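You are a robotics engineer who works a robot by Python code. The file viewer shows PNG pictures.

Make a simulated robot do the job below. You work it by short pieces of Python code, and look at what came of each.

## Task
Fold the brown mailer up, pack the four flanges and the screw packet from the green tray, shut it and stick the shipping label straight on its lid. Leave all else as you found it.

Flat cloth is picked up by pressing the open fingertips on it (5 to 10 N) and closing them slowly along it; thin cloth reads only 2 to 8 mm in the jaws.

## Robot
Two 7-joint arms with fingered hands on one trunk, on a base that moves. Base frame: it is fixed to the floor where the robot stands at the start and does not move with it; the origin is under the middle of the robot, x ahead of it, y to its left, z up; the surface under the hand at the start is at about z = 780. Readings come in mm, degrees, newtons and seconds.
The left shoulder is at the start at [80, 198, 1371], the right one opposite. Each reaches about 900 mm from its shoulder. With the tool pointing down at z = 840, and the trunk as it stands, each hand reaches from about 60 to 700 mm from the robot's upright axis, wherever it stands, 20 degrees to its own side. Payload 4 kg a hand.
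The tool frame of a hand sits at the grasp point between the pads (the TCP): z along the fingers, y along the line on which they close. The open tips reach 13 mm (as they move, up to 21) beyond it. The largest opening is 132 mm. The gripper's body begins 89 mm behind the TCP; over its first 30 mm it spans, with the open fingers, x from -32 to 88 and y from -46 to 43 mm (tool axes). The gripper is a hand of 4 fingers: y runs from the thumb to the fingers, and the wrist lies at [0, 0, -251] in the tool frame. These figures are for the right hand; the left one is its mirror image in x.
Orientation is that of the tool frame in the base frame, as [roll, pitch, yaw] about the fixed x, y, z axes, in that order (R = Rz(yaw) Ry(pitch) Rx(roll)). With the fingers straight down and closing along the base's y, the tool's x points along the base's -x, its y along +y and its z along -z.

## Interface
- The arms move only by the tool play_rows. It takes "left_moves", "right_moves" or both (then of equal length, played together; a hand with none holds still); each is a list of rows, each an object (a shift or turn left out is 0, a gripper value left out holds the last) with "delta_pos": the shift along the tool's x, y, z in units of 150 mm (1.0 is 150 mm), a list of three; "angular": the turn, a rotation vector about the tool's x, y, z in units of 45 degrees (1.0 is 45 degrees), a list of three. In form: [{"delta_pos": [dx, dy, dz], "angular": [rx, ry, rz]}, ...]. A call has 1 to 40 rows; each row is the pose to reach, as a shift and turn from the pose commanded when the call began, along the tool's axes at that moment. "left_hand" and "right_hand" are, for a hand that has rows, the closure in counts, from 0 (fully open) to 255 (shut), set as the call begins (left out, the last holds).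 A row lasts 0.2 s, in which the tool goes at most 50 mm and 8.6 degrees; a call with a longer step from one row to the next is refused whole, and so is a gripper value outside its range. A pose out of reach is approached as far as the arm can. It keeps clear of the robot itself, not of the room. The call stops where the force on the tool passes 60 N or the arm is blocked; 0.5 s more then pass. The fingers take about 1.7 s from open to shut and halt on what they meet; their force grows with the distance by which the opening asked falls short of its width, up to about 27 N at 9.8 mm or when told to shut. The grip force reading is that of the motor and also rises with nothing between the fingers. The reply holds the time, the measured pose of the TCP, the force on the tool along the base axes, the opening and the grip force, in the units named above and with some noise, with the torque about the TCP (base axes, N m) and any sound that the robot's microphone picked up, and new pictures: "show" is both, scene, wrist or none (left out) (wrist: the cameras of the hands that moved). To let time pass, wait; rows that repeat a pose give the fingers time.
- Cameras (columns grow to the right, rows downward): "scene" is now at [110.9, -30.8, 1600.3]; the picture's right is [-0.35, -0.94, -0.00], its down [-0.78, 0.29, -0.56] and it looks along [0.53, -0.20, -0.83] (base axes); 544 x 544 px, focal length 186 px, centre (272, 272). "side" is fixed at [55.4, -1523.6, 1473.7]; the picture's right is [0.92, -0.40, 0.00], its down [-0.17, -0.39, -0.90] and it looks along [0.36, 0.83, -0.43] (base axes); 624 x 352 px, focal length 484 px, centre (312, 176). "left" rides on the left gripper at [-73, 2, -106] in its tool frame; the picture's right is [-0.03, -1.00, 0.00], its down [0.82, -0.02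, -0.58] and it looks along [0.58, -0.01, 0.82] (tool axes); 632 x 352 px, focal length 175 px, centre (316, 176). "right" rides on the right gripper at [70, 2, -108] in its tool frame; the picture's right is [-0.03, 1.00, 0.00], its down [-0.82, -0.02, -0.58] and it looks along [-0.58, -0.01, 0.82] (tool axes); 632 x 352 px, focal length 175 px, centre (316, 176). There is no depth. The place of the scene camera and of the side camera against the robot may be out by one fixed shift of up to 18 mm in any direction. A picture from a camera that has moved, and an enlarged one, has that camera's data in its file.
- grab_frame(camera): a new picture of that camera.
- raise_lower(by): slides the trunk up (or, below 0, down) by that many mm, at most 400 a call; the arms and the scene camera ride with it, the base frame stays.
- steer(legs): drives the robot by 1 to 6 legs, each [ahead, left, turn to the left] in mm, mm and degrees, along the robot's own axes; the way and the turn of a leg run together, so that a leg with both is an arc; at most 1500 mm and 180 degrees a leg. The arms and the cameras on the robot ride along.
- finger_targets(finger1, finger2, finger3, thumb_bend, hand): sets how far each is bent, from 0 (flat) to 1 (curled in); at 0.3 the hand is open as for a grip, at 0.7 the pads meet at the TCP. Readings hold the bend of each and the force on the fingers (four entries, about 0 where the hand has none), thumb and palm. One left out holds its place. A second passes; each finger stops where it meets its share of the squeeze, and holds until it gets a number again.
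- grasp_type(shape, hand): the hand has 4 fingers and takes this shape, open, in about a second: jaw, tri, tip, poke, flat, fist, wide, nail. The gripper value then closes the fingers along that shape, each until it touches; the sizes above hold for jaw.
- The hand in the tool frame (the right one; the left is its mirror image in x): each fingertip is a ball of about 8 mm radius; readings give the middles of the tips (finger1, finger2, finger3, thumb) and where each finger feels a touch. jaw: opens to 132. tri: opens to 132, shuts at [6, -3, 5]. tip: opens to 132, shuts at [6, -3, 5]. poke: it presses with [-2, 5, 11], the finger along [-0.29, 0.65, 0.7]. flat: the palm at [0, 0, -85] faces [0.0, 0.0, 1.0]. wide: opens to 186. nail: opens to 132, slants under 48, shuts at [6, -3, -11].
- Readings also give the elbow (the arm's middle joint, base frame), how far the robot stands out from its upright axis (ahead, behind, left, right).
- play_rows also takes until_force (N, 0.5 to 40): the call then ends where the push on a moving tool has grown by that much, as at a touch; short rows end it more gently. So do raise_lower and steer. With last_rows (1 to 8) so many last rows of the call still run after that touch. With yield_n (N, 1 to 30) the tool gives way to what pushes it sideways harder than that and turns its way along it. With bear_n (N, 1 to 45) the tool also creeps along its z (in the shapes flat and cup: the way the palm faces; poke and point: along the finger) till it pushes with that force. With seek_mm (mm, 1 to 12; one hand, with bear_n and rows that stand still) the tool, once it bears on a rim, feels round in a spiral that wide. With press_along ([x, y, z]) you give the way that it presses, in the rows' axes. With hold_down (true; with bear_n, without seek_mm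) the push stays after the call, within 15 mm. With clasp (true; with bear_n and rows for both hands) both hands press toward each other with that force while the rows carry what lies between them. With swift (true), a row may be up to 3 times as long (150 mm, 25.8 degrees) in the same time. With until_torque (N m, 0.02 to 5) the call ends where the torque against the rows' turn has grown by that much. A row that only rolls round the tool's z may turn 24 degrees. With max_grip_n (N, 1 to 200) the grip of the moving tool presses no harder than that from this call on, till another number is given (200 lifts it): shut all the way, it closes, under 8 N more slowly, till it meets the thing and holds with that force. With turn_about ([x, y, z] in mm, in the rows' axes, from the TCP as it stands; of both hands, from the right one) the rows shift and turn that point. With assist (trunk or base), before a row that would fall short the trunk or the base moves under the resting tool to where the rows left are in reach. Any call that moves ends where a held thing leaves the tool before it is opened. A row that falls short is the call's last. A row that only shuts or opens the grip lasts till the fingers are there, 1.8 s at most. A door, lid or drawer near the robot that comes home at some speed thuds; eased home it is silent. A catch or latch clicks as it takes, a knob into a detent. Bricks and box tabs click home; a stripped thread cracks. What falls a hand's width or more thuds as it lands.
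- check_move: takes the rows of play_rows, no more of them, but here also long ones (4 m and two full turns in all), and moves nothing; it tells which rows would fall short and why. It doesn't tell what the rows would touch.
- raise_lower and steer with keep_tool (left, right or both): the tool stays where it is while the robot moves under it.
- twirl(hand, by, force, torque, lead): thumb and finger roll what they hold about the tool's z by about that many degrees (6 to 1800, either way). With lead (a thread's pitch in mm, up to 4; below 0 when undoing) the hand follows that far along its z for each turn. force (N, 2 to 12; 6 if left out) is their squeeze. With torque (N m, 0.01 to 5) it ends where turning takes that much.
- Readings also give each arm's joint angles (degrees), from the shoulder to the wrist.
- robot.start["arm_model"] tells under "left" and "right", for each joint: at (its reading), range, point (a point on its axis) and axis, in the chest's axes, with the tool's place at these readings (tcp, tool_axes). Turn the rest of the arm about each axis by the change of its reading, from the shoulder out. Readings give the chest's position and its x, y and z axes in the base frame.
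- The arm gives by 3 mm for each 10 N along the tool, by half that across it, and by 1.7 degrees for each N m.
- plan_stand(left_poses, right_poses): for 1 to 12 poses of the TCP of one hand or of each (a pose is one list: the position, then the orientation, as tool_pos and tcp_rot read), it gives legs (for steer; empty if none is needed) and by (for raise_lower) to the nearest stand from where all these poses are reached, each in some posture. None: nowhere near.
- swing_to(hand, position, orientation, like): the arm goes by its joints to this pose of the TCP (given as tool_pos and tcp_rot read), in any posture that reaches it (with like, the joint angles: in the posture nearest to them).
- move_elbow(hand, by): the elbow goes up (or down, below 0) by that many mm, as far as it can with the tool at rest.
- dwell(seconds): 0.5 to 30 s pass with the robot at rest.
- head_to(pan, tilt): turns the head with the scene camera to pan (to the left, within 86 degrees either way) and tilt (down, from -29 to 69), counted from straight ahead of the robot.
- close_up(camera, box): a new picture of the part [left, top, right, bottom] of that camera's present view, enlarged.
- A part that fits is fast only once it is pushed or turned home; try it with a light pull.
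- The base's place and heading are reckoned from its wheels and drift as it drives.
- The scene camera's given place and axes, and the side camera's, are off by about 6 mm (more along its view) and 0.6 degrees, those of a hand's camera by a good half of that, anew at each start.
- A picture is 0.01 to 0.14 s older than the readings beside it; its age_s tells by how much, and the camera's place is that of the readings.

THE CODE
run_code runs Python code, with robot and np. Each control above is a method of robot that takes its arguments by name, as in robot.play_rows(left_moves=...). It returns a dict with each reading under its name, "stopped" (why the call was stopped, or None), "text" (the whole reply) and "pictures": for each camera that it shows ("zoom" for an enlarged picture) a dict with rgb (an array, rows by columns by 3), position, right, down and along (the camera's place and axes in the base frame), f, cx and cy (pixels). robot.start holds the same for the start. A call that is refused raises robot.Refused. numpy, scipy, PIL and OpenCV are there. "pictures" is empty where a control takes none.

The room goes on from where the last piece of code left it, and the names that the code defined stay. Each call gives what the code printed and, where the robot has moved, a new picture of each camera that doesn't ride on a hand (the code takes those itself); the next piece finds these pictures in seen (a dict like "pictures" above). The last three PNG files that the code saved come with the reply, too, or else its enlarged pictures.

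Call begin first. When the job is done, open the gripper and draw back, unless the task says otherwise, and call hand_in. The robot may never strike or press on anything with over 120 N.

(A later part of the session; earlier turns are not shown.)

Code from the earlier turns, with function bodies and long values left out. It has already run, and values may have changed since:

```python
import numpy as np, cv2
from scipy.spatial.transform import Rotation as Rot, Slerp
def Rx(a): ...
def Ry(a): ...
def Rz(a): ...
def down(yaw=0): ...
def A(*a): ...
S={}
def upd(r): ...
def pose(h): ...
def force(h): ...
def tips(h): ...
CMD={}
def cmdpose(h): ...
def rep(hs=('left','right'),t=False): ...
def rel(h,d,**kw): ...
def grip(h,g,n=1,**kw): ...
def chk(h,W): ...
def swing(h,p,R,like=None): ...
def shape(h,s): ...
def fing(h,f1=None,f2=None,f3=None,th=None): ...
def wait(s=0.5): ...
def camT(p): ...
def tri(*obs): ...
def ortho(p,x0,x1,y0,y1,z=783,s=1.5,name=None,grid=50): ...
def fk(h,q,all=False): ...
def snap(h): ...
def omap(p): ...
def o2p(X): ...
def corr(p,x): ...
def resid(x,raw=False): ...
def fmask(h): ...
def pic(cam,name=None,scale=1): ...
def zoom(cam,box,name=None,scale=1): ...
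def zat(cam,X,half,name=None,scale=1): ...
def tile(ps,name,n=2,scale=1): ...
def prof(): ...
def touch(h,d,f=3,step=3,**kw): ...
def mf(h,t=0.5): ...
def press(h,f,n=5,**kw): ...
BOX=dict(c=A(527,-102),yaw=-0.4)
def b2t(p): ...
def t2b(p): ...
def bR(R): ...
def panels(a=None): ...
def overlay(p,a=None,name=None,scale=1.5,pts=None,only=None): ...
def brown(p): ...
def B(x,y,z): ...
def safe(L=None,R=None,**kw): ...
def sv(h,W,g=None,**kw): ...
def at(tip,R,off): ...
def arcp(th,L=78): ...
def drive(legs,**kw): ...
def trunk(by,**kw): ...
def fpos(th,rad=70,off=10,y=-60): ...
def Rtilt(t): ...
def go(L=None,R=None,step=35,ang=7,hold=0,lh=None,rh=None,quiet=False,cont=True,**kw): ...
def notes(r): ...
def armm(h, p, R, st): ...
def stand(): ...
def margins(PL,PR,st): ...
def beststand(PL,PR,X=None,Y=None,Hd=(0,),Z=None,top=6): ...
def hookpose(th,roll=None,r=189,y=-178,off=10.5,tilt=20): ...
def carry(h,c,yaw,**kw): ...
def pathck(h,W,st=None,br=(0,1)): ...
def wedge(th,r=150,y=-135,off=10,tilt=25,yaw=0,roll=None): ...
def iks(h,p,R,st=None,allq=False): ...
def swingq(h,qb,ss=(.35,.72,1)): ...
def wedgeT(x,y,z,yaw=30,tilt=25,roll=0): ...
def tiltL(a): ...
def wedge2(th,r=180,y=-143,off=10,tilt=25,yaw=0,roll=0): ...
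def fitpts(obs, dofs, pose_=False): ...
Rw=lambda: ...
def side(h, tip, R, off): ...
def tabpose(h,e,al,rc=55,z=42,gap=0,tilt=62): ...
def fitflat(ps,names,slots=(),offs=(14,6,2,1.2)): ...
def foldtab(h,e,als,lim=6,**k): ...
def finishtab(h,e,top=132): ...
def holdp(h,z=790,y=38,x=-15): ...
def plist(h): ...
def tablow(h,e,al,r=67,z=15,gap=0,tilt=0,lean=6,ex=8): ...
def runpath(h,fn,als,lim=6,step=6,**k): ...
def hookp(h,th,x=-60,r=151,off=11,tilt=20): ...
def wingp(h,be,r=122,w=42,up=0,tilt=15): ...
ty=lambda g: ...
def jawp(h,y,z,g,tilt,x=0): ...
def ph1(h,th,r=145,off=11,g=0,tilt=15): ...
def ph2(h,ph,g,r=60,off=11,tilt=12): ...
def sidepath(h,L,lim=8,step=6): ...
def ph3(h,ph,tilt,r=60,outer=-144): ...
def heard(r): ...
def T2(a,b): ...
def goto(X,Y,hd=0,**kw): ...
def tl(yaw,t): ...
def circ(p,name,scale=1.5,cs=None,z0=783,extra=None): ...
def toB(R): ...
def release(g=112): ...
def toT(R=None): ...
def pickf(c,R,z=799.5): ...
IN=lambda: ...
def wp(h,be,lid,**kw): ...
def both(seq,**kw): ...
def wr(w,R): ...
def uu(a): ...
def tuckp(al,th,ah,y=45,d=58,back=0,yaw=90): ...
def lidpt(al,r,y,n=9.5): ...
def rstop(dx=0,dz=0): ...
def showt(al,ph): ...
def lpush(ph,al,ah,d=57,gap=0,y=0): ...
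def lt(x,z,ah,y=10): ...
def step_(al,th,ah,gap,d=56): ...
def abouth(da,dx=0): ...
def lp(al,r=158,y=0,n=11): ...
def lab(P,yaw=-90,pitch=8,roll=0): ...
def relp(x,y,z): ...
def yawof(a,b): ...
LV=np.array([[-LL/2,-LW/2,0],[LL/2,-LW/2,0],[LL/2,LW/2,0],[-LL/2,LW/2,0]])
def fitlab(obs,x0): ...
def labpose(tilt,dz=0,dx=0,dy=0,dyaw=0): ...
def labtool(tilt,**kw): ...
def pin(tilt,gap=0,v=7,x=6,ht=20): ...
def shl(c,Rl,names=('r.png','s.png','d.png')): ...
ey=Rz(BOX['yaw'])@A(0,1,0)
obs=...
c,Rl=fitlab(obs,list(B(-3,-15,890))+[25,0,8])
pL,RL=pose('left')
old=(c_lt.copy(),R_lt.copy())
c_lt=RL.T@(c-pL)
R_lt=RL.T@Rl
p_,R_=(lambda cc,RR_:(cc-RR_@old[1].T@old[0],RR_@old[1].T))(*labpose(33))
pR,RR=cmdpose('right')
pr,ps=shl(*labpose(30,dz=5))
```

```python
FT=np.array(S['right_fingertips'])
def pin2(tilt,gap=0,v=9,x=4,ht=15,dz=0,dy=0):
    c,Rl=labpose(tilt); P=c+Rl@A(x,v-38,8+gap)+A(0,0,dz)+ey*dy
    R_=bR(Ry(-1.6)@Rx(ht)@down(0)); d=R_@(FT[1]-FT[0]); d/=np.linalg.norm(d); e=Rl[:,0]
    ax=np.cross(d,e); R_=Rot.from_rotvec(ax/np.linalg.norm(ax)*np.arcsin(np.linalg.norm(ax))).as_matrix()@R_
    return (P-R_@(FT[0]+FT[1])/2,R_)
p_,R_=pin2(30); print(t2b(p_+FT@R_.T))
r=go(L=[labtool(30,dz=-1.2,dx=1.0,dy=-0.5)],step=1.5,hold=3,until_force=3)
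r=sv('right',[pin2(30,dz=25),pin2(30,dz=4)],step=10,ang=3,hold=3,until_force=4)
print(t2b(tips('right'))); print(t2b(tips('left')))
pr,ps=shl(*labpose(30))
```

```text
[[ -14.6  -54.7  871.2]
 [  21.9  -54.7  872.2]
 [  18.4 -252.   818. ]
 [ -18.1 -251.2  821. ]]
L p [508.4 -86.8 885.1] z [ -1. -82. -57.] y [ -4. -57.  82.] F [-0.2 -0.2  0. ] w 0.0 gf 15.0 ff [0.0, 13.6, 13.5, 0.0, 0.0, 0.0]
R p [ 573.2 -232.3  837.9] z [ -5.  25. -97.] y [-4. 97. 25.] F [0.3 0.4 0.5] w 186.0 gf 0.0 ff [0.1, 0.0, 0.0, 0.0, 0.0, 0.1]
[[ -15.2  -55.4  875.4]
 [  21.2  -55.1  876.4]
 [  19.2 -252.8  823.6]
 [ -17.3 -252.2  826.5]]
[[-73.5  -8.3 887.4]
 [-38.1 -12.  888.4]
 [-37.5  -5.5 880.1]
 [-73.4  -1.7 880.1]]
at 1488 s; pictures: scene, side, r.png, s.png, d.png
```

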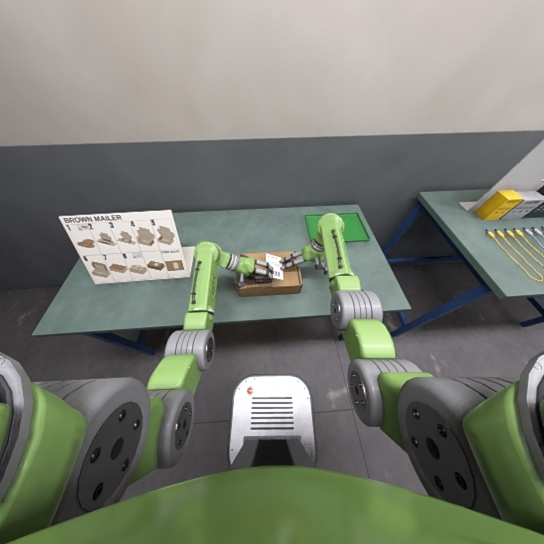

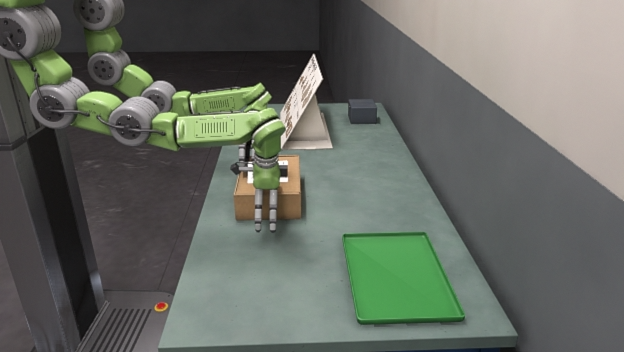

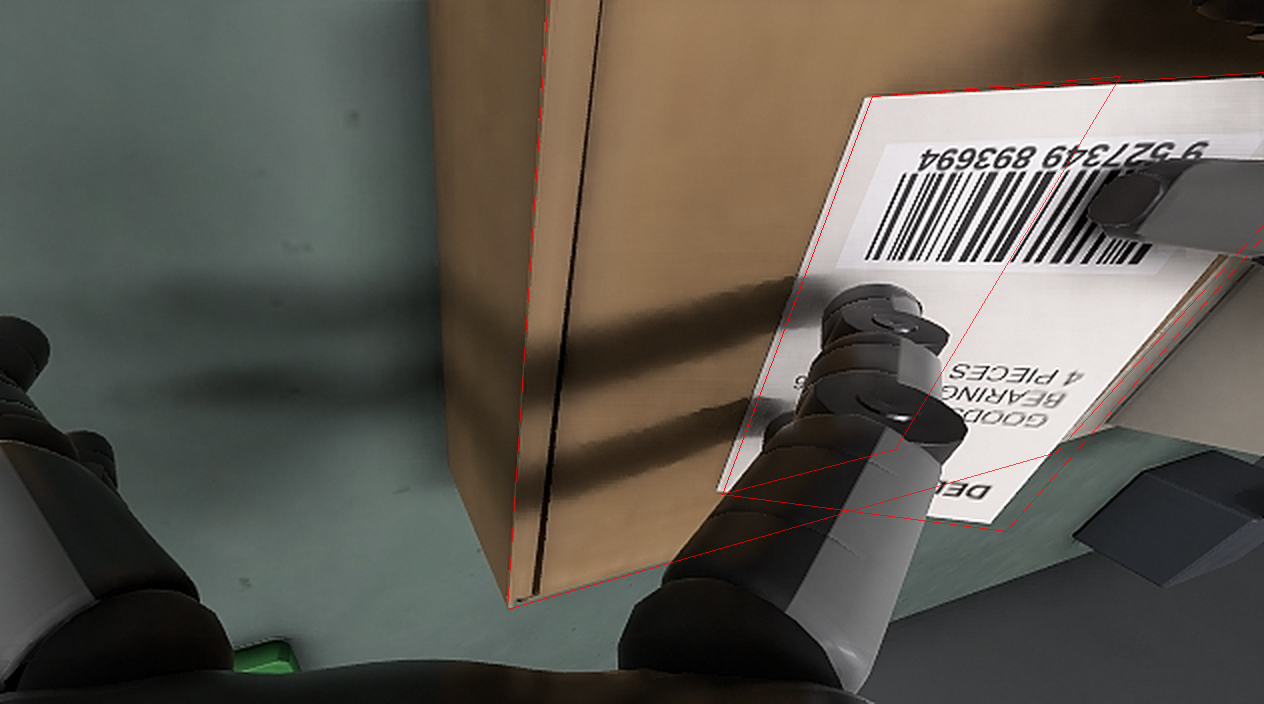

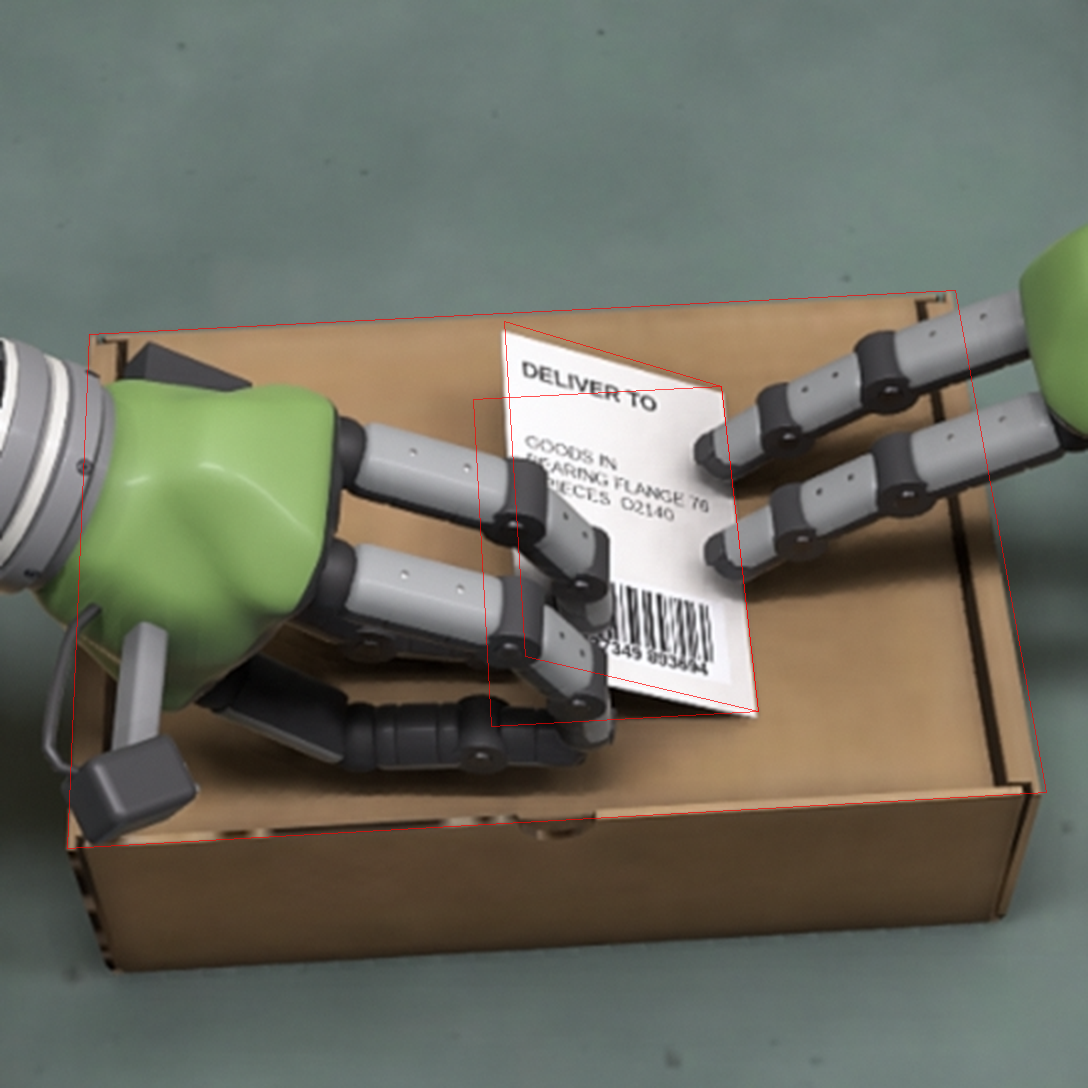

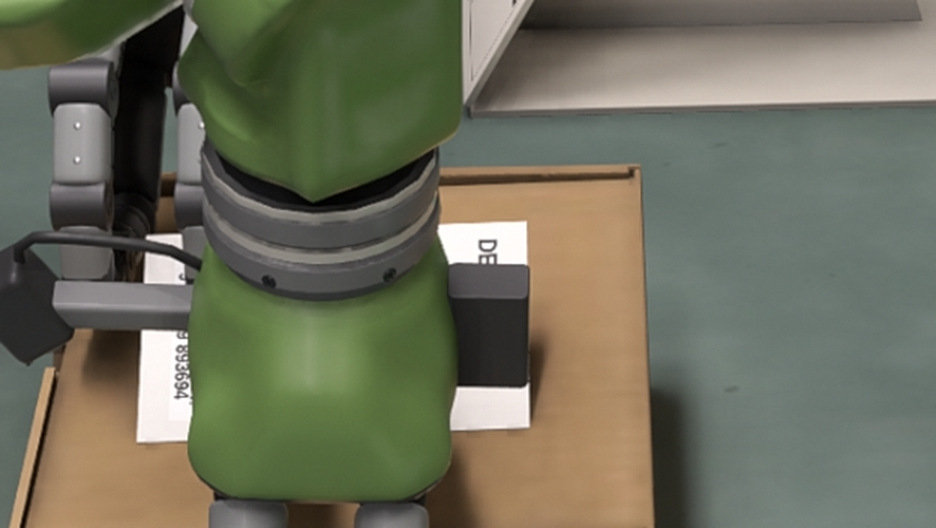

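```python
def ffr(): return S['right_finger forces'][:2]
for dz in np.arange(3,-6.1,-1):
    r=go(R=[pin2(30,dz=dz,dy=2)],step=2,hold=3,quiet=True)
    print(dz,ffr(),t2b(tips('right'))[:2].round(1).tolist(),S['right_touch'][:2],S['right_fingertips'][:2])
    DZ=dz
    if min(ffr())>0.7 or sum(ffr())>2.8: break
rep(['left','right'])
pr,ps=shl(*labpose(30))
```

```text
3.0 [0.1, 0.1] [[-16.0, -53.9, 873.9], [20.5, -53.7, 874.9]] [[17.3, 94.4, 0.6], None] [[19.0, 101.6, -11.6], [-17.4, 102.7, -13.7]]
2.0 [0.0, 0.1] [[-14.9, -54.9, 873.0], [21.6, -54.6, 874.0]] [[17.3, 94.4, 0.6], None] [[19.0, 101.6, -11.6], [-17.4, 102.7, -13.7]]
1.0 [0.0, 0.1] [[-14.6, -52.6, 872.8], [21.9, -52.6, 873.8]] [[17.3, 94.4, 0.6], None] [[19.0, 101.6, -11.6], [-17.4, 102.7, -13.7]]
0.0 [0.0, 0.3] [[-15.0, -51.8, 871.3], [21.5, -51.9, 872.4]] [[17.3, 94.4, 0.6], None] [[19.0, 101.6, -11.6], [-17.4, 102.7, -13.7]]
-1.0 [0.0, 0.6] [[-15.8, -52.2, 870.4], [21.6, -51.2, 870.9]] [None, [-19.0, 103.9, -5.1]] [[19.0, 101.6, -11.6], [-18.3, 103.6, -12.9]]
-2.0 [0.0, 1.9] [[-16.1, -52.3, 870.5], [20.4, -53.9, 869.5]] [None, [-19.2, 102.6, -6.6]] [[19.0, 101.6, -11.6], [-17.6, 100.7, -12.2]]
-3.0 [0.0, 2.4] [[-13.3, -53.7, 872.2], [22.2, -53.7, 870.0]] [None, [-19.0, 103.0, -5.7]] [[17.7, 101.5, -13.1], [-17.9, 101.7, -12.1]]
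-4.0 [0.1, 2.7] [[-13.4, -52.9, 870.7], [22.2, -52.8, 869.9]] [None, [-19.4, 104.2, -6.5]] [[17.7, 101.5, -13.1], [-17.9, 102.2, -13.3]]
L p [508.2 -86.7 885.2] z [ -1. -82. -57.] y [ -4. -57.  82.] F [-0.6  0.1  0.4] w 0.0 gf 15.2 ff [0.0, 13.6, 14.0, 0.0, 0.0, 0.1]
R p [ 572.8 -228.6  829.9] z [ -4.  27. -96.] y [-3. 96. 27.] F [-0.1 -1.2  3. ] w 185.8 gf 0.0 ff [0.1, 2.7, 0.1, 0.1, 0.1, 0.0]
at 1496 s; pictures: scene, side, r.png, s.png, d.png
```

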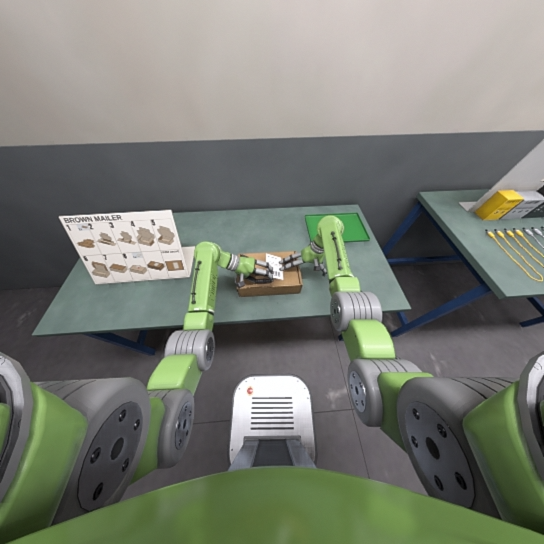

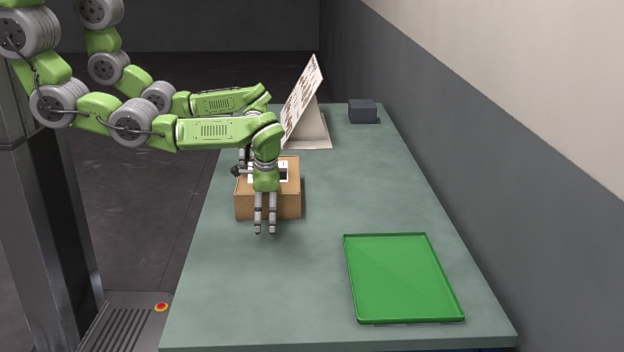

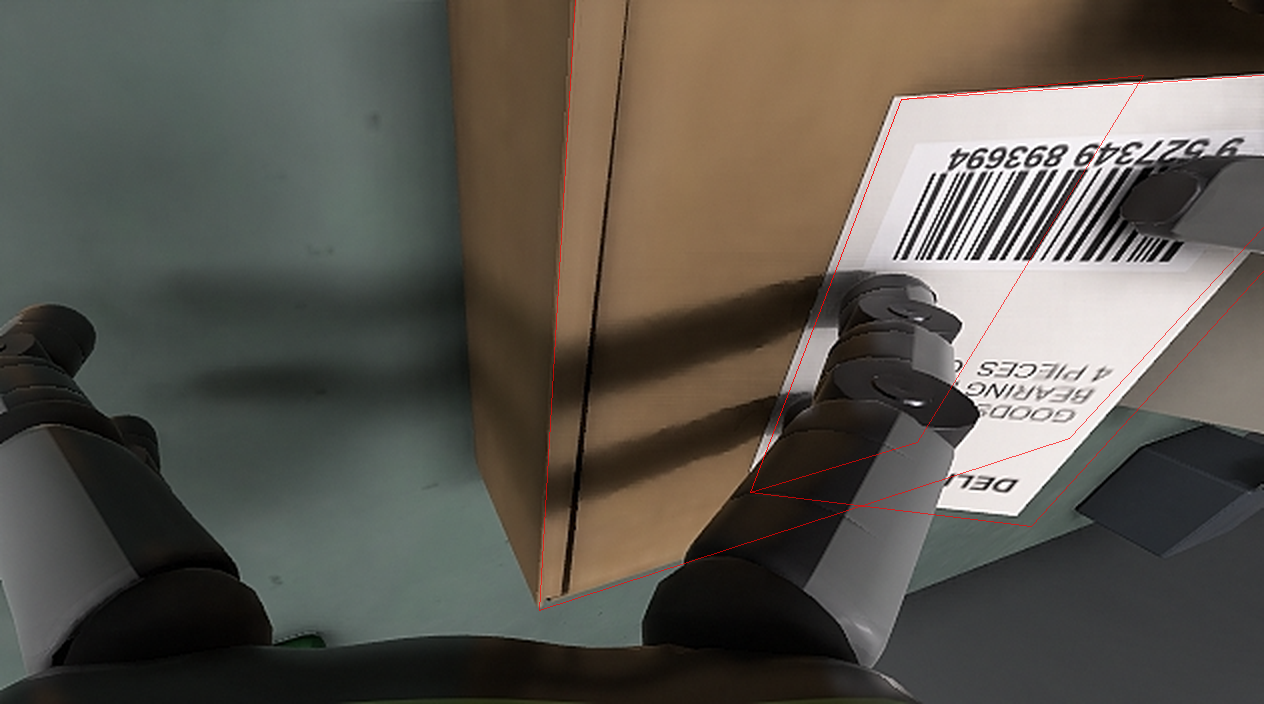

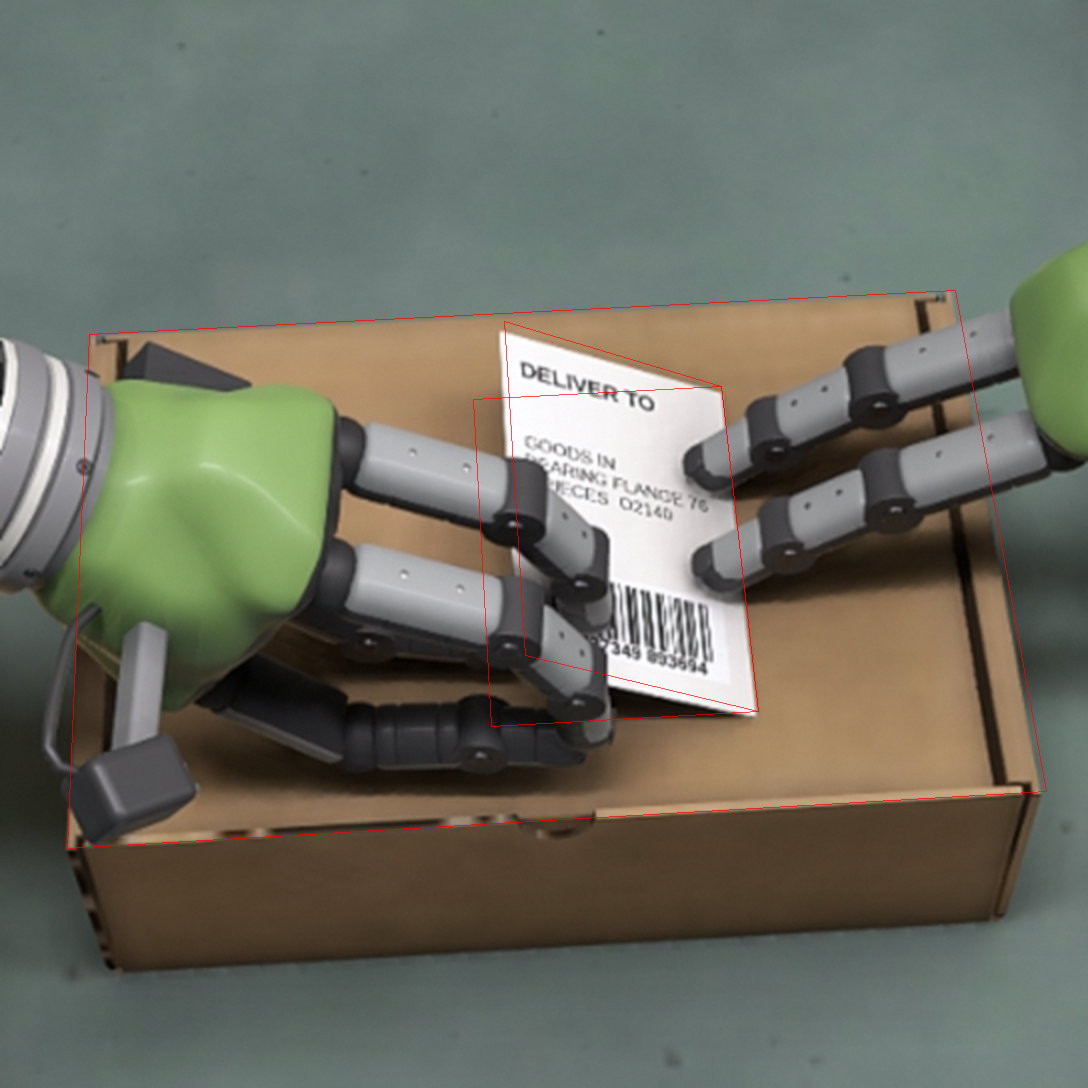

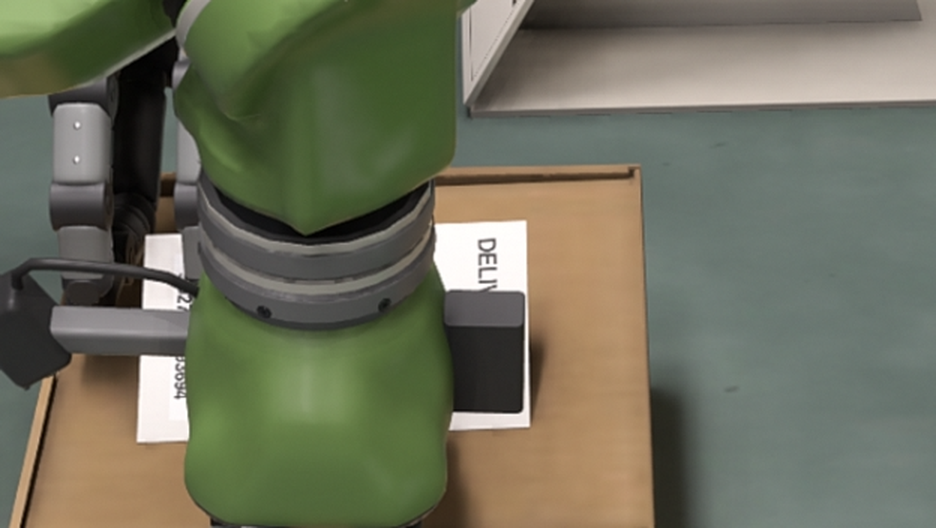

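```python
FT=np.array([[18,102,-12.8],[-18,102,-12.8],[-18,-102,-12.8],[18,-102,-12.8]])
def pin2(tilt,gap=0,v=9,x=4,ht=15,dz=0,dy=0,roll=-1.6):
    c,Rl=labpose(tilt); P=c+Rl@A(x+18,v-38,8+gap)+A(0,0,dz)+ey*dy
    R_=bR(Ry(roll)@Rx(ht)@down(0))
    return (P-R_@FT[1],R_)
p0,R0c=cmdpose('right'); print(t2b(p0+FT@R0c.T)[:2], Rot.from_matrix(Rz(-BOX['yaw'])@R0c@down(0).T).as_euler('xyz',degrees=True))
p_,R_=pin2(30,dz=-3,dy=2); print(t2b(p_+FT@R_.T)[:2])
```

```text
[[-13.5 -52.6 868.5]
 [ 22.5 -53.2 867.2]] [15.   2.  -0.8]
[[-14.3 -52.7 868.2]
 [ 21.7 -52.7 869.2]]
at 1496 s; pictures: none, as the robot has not moved
```

```python
for dz,roll in ((-4,0.3),(-4,-1.0),(-4,-1.6)):
    r=go(R=[pin2(30,dz=dz,dy=2,roll=roll)],step=2,ang=0.7,hold=4,quiet=True)
    print(dz,roll,ffr())
    DZ=dz; RO=roll
    if ffr()[0]>ffr()[1]*0.8: break
rep(['left','right'])
pr,ps=shl(*labpose(30))
```

```text
-4 0.3 [0.4, 2.2]
-4 -1.0 [1.7, 2.0]
L p [508.1 -86.6 885.3] z [ -1. -82. -57.] y [ -4. -57.  82.] F [-1.2  0.8 -0.9] w 0.0 gf 14.3 ff [0.0, 13.7, 14.1, 0.0, 0.0, 0.0]
R p [ 574.2 -230.6  829.3] z [  0.  27. -96.] y [-5. 96. 27.] F [ 0.5 -2.   3.8] w 185.9 gf 0.0 ff [1.7, 2.0, 0.1, 0.0, 0.0, 0.0]
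at 1499 s; pictures: scene, side, r.png, s.png, d.png
```

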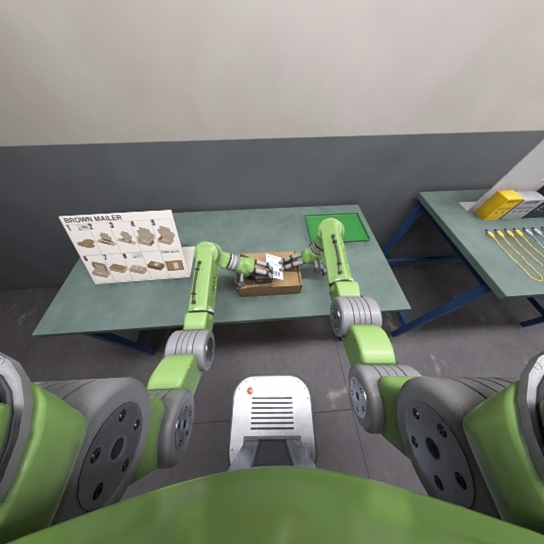

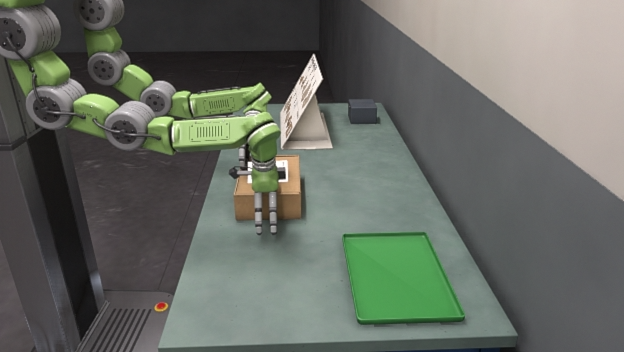

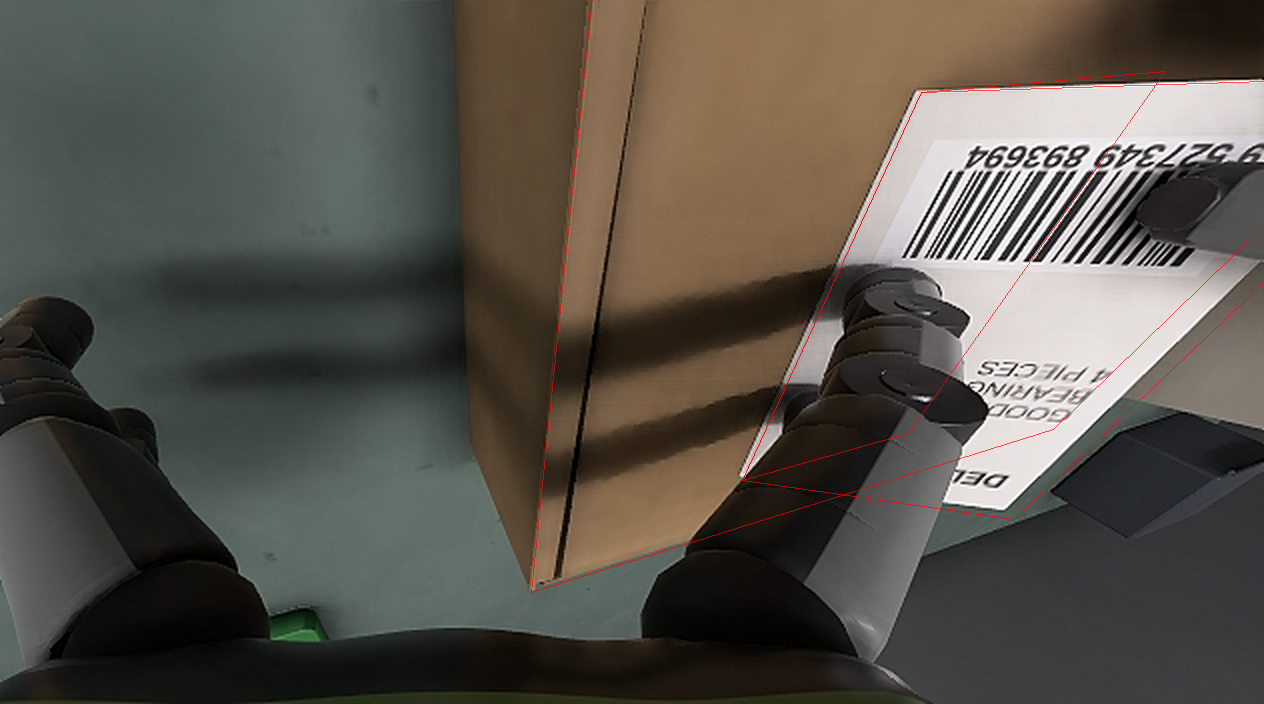

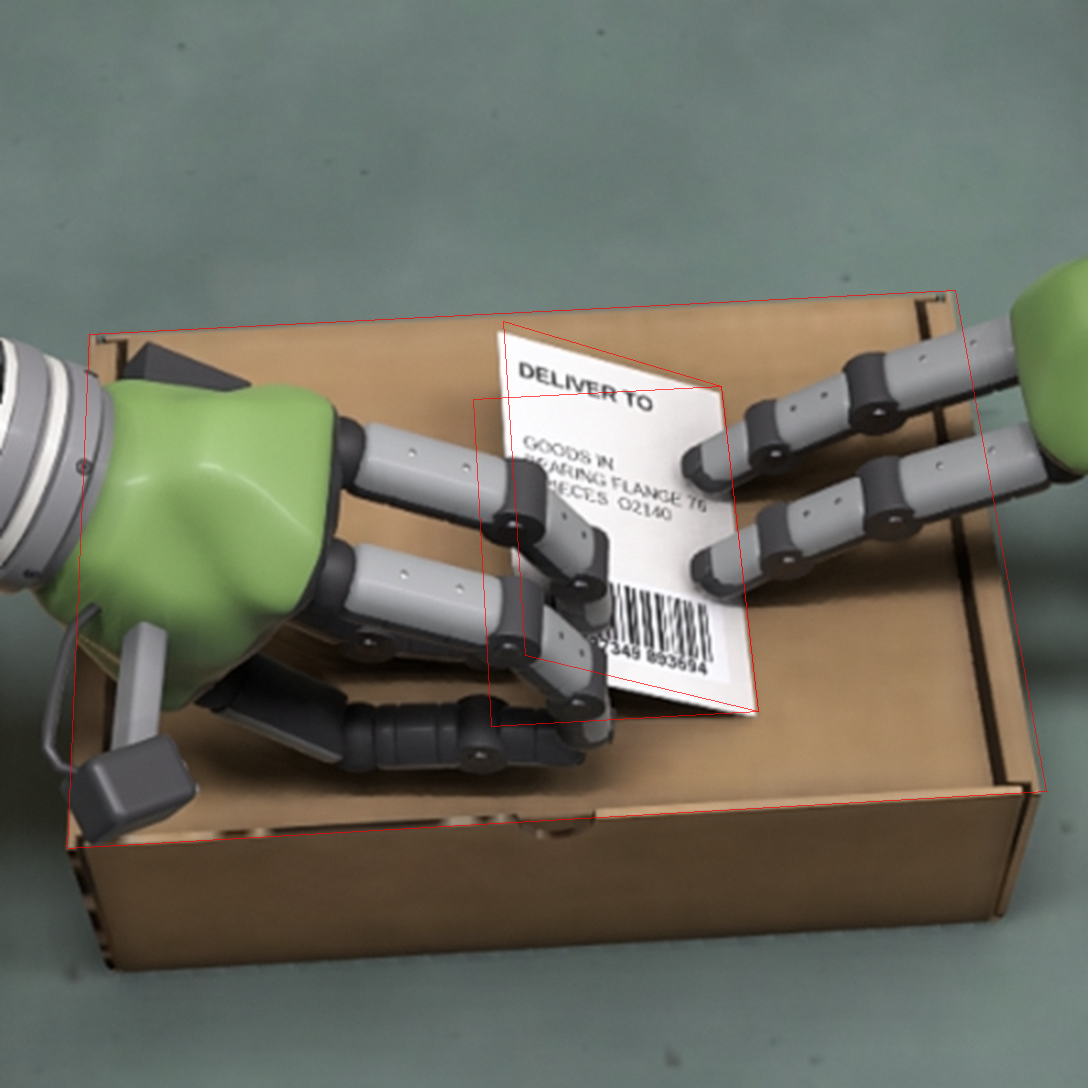

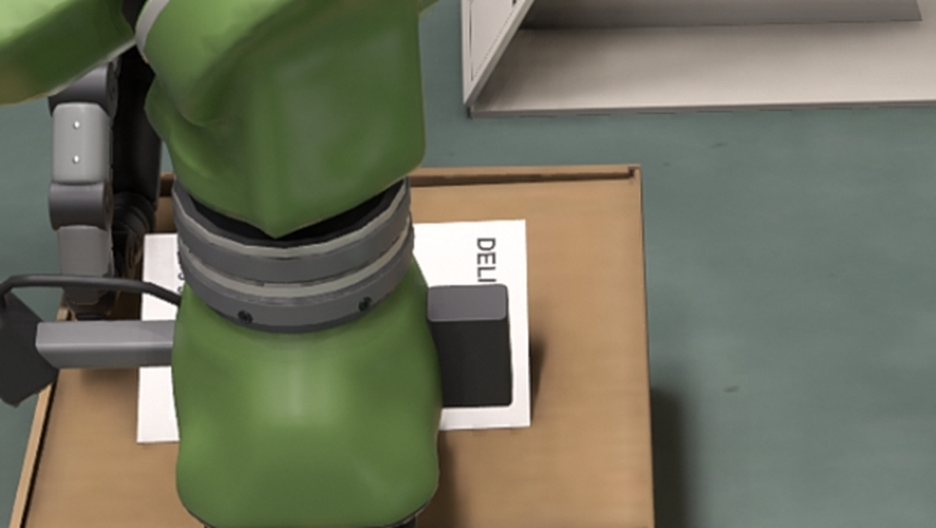

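```python
r=go(R=[pin2(30,dz=-4,dy=0.8,roll=RO)],step=1,hold=3)
r=upd(robot.finger_targets(finger1=0.58,finger2=0.58,hand='left')); notes(r); rep(['left','right'])
pL,RL=cmdpose('left')
r=go(L=[(pL+ey*4+A(0,0,-3),RL),(pL+ey*9+A(0,0,-4),RL)],R=[pin2(30,dz=-4.7,dy=0.6,roll=RO),pin2(30,dz=-5.3,dy=0.4,roll=RO)],step=1.0,hold=3)
print(t2b(tips('left')))
pr,ps=shl(*labpose(21))
```

```text
R p [ 575.3 -229.3  830.3] z [  1.  26. -97.] y [-6. 96. 26.] F [-0.2 -1.9  2.9] w 185.6 gf 0.0 ff [2.0, 1.4, 0.1, 0.0, 0.0, 0.0]
L p [508.2 -86.6 885.2] z [ -1. -82. -57.] y [ -4. -57.  82.] F [-0.9 -0.1 -0.9] w 12.1 gf 0.3 ff [0.0, 0.0, 0.4, 0.1, 0.0, 0.0]
R p [ 577.1 -228.1  831.5] z [  1.  26. -97.] y [-6. 96. 26.] F [-0.6  0.2  2. ] w 185.7 gf 0.0 ff [1.7, 1.4, 0.0, 0.1, 0.0, 0.0]
L p [508.  -76.7 880.5] z [ -1. -82. -57.] y [ -4. -57.  82.] F [-0.7 -0.4  0.5] w 18.0 gf 0.1 ff [0.1, 0.1, 0.0, 0.0, 0.0, 0.0]
R p [ 574.7 -230.3  827.1] z [  0.  26. -97.] y [-6. 96. 26.] F [-0.   0.1  1.4] w 185.7 gf 0.0 ff [0.0, 1.5, 0.0, 0.1, 0.1, 0.0]
[[-75.1 -11.6 901.6]
 [-39.5 -13.6 901.9]
 [-36.    5.5 874.1]
 [-73.1   8.2 874.3]]
at 1504 s; pictures: scene, side, r.png, s.png, d.png
```

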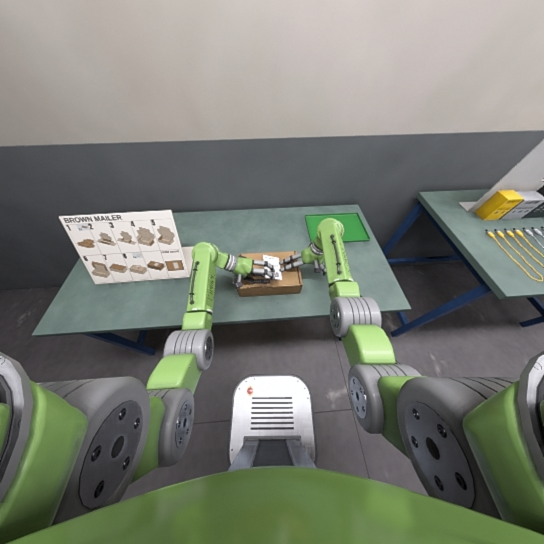

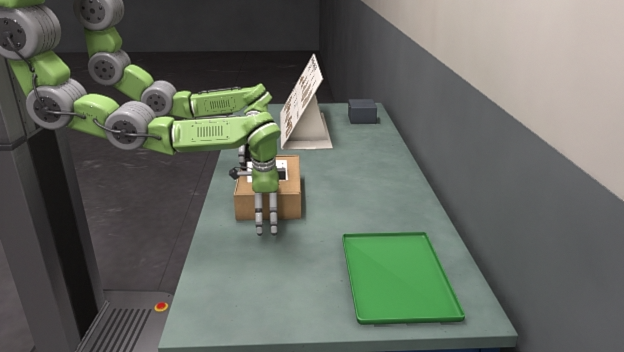

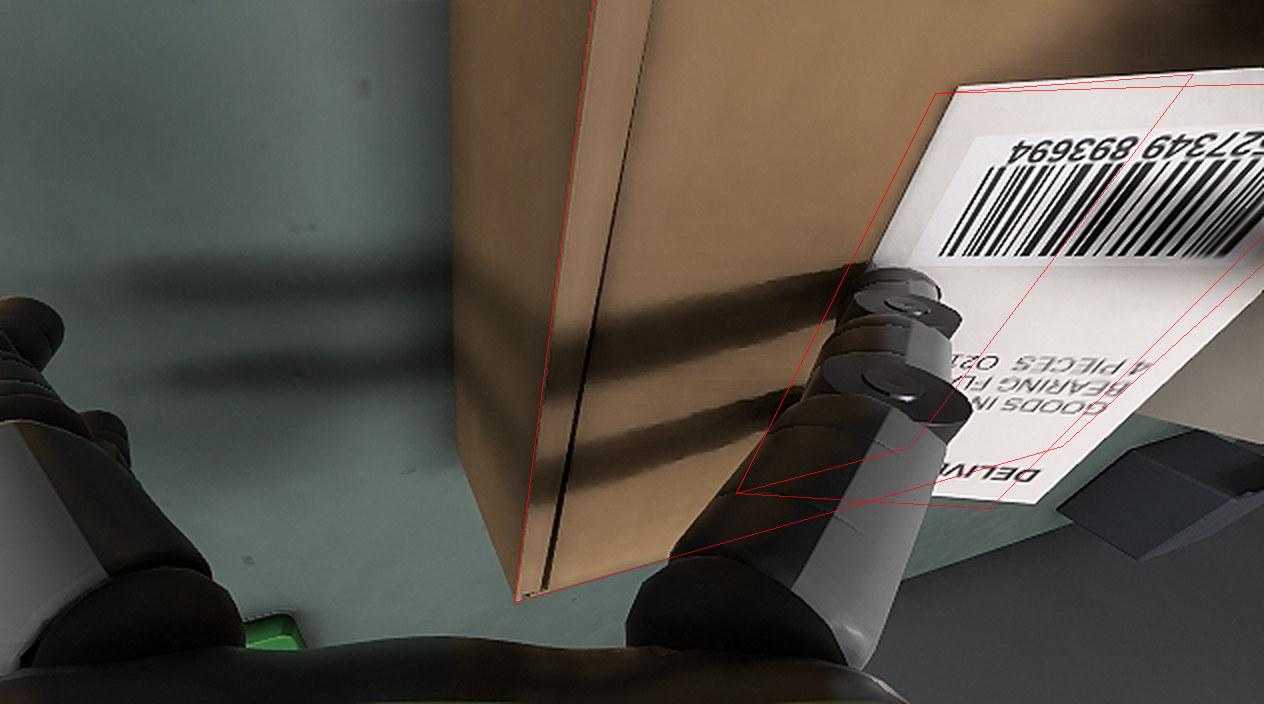

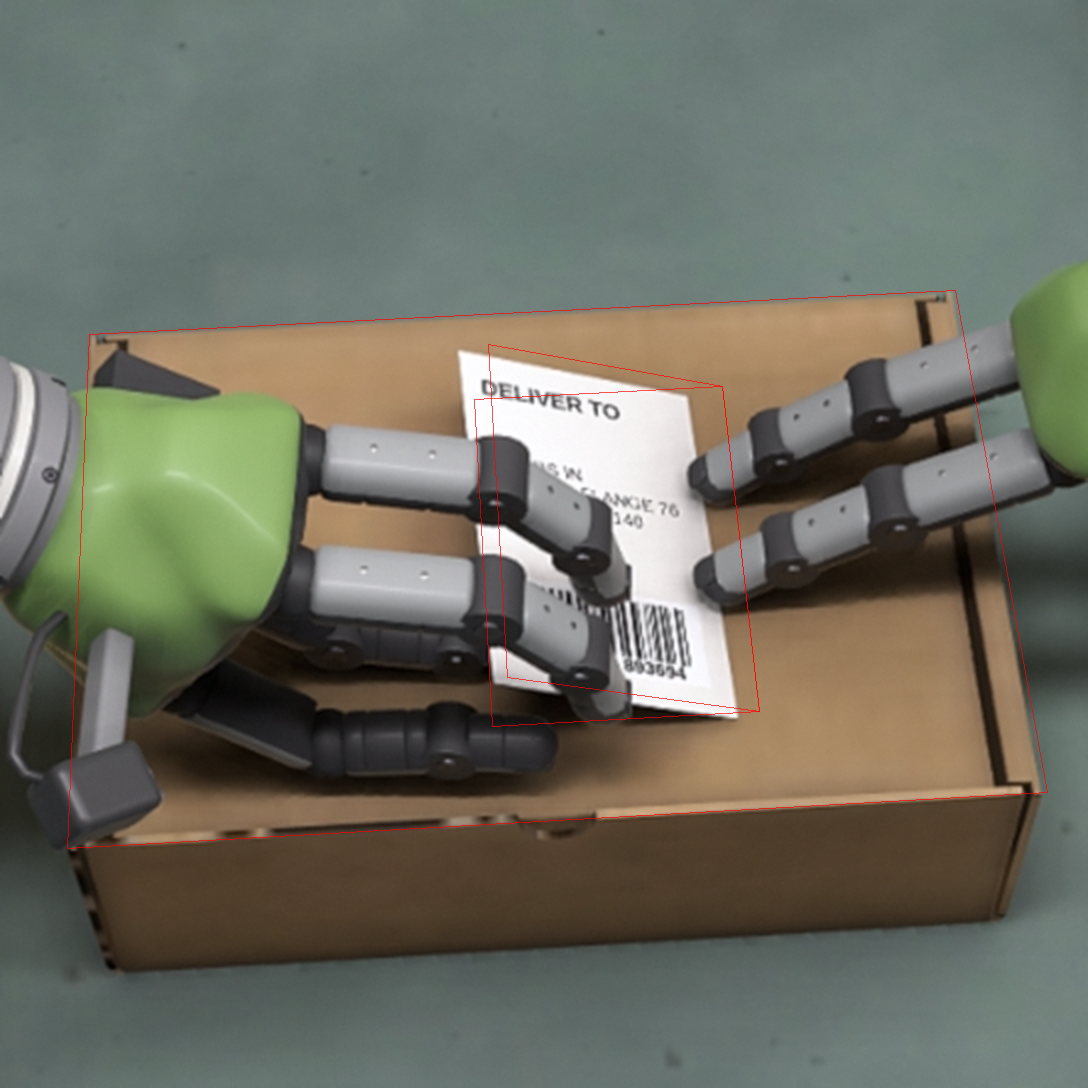

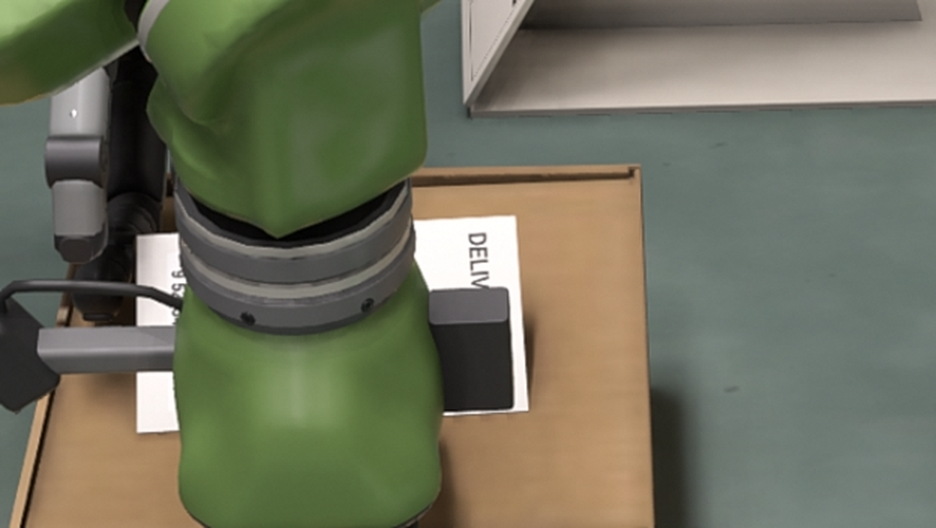

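```python
obs=[(pr,2,0,957,86),(pr,2,2,1035,503),(ps,2,2,458,351),(ps,2,1,687,396),(ps,2,0,738,718),(ps,2,3,494,683)]
c,Rl=fitlab(obs,list(B(-3,-15,875))+[22,0,5])
def labrep(c,Rl): print('box frame',t2b(c), Rot.from_matrix(Rz(-BOX['yaw'])@Rl).as_euler('xyz',degrees=True).round(1)); print(t2b(c+LV@Rl.T).round(1).tolist())
labrep(c,Rl)
def pin3(c,Rl,v=10,x=4,ht=21,dz=0,roll=-1.0):
    P=c+Rl@A(x,v-38,8)+A(0,0,dz)
    yw=np.degrees(np.arctan2(Rl[1,0],Rl[0,0]))
    R_=Rz(yw)@Ry(roll)@Rx(ht)@down(0)
    return (P-R_@(FT[0]+FT[1])/2,R_)
pR,RR=cmdpose('right')
r=go(R=[(pR+A(0,0,12),RR),pin3(c,Rl,v=12,dz=8),pin3(c,Rl,v=12,dz=2)],step=4,ang=2,hold=2,until_force=3)
print(t2b(tips('right')))
def seat(c,Rl,tot=2.0,**kw):
    for dz in np.arange(1,-6.1,-1):
        go(R=[pin3(c,Rl,dz=dz,**kw)],step=2,hold=3,quiet=True); print(dz,ffr(),S['left_finger forces'][2])
        if sum(ffr())>tot: break
    return dz
DZ=seat(c,Rl,v=12)
pr,ps=shl(c,Rl)
```

```text
label [560.8 -97.4 875.1  25.2  -1.4   5.8] rms 0.9
box frame [ -3.1 -15.5 875.1] [25.2 -1.4  2.6]
[[-58.3, -52.4, 857.5], [56.0, -47.3, 860.3], [52.2, 21.4, 892.7], [-62.2, 16.2, 889.9]]
R p [ 575.9 -214.8  823.4] z [ -2.  35. -94.] y [-10.  93.  35.] F [-0.1 -1.3  1.5] w 185.7 gf 0.1 ff [0.2, 0.5, 0.0, 0.1, 0.1, 0.1]
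[[ -17.3  -42.7  871.9]
 [  18.7  -42.1  871.7]
 [  28.9 -232.5  799.6]
 [  -7.7 -234.   800.7]]
1.0 [0.0, 0.0] 0.0
0.0 [0.3, 0.0] 0.2
-1.0 [1.0, 0.1] 0.3
-2.0 [0.6, 0.5] 0.4
-3.0 [1.3, 0.7] 0.5
-4.0 [2.2, 1.0] 0.7
at 1514 s; pictures: scene, side, r.png, s.png, d.png
```

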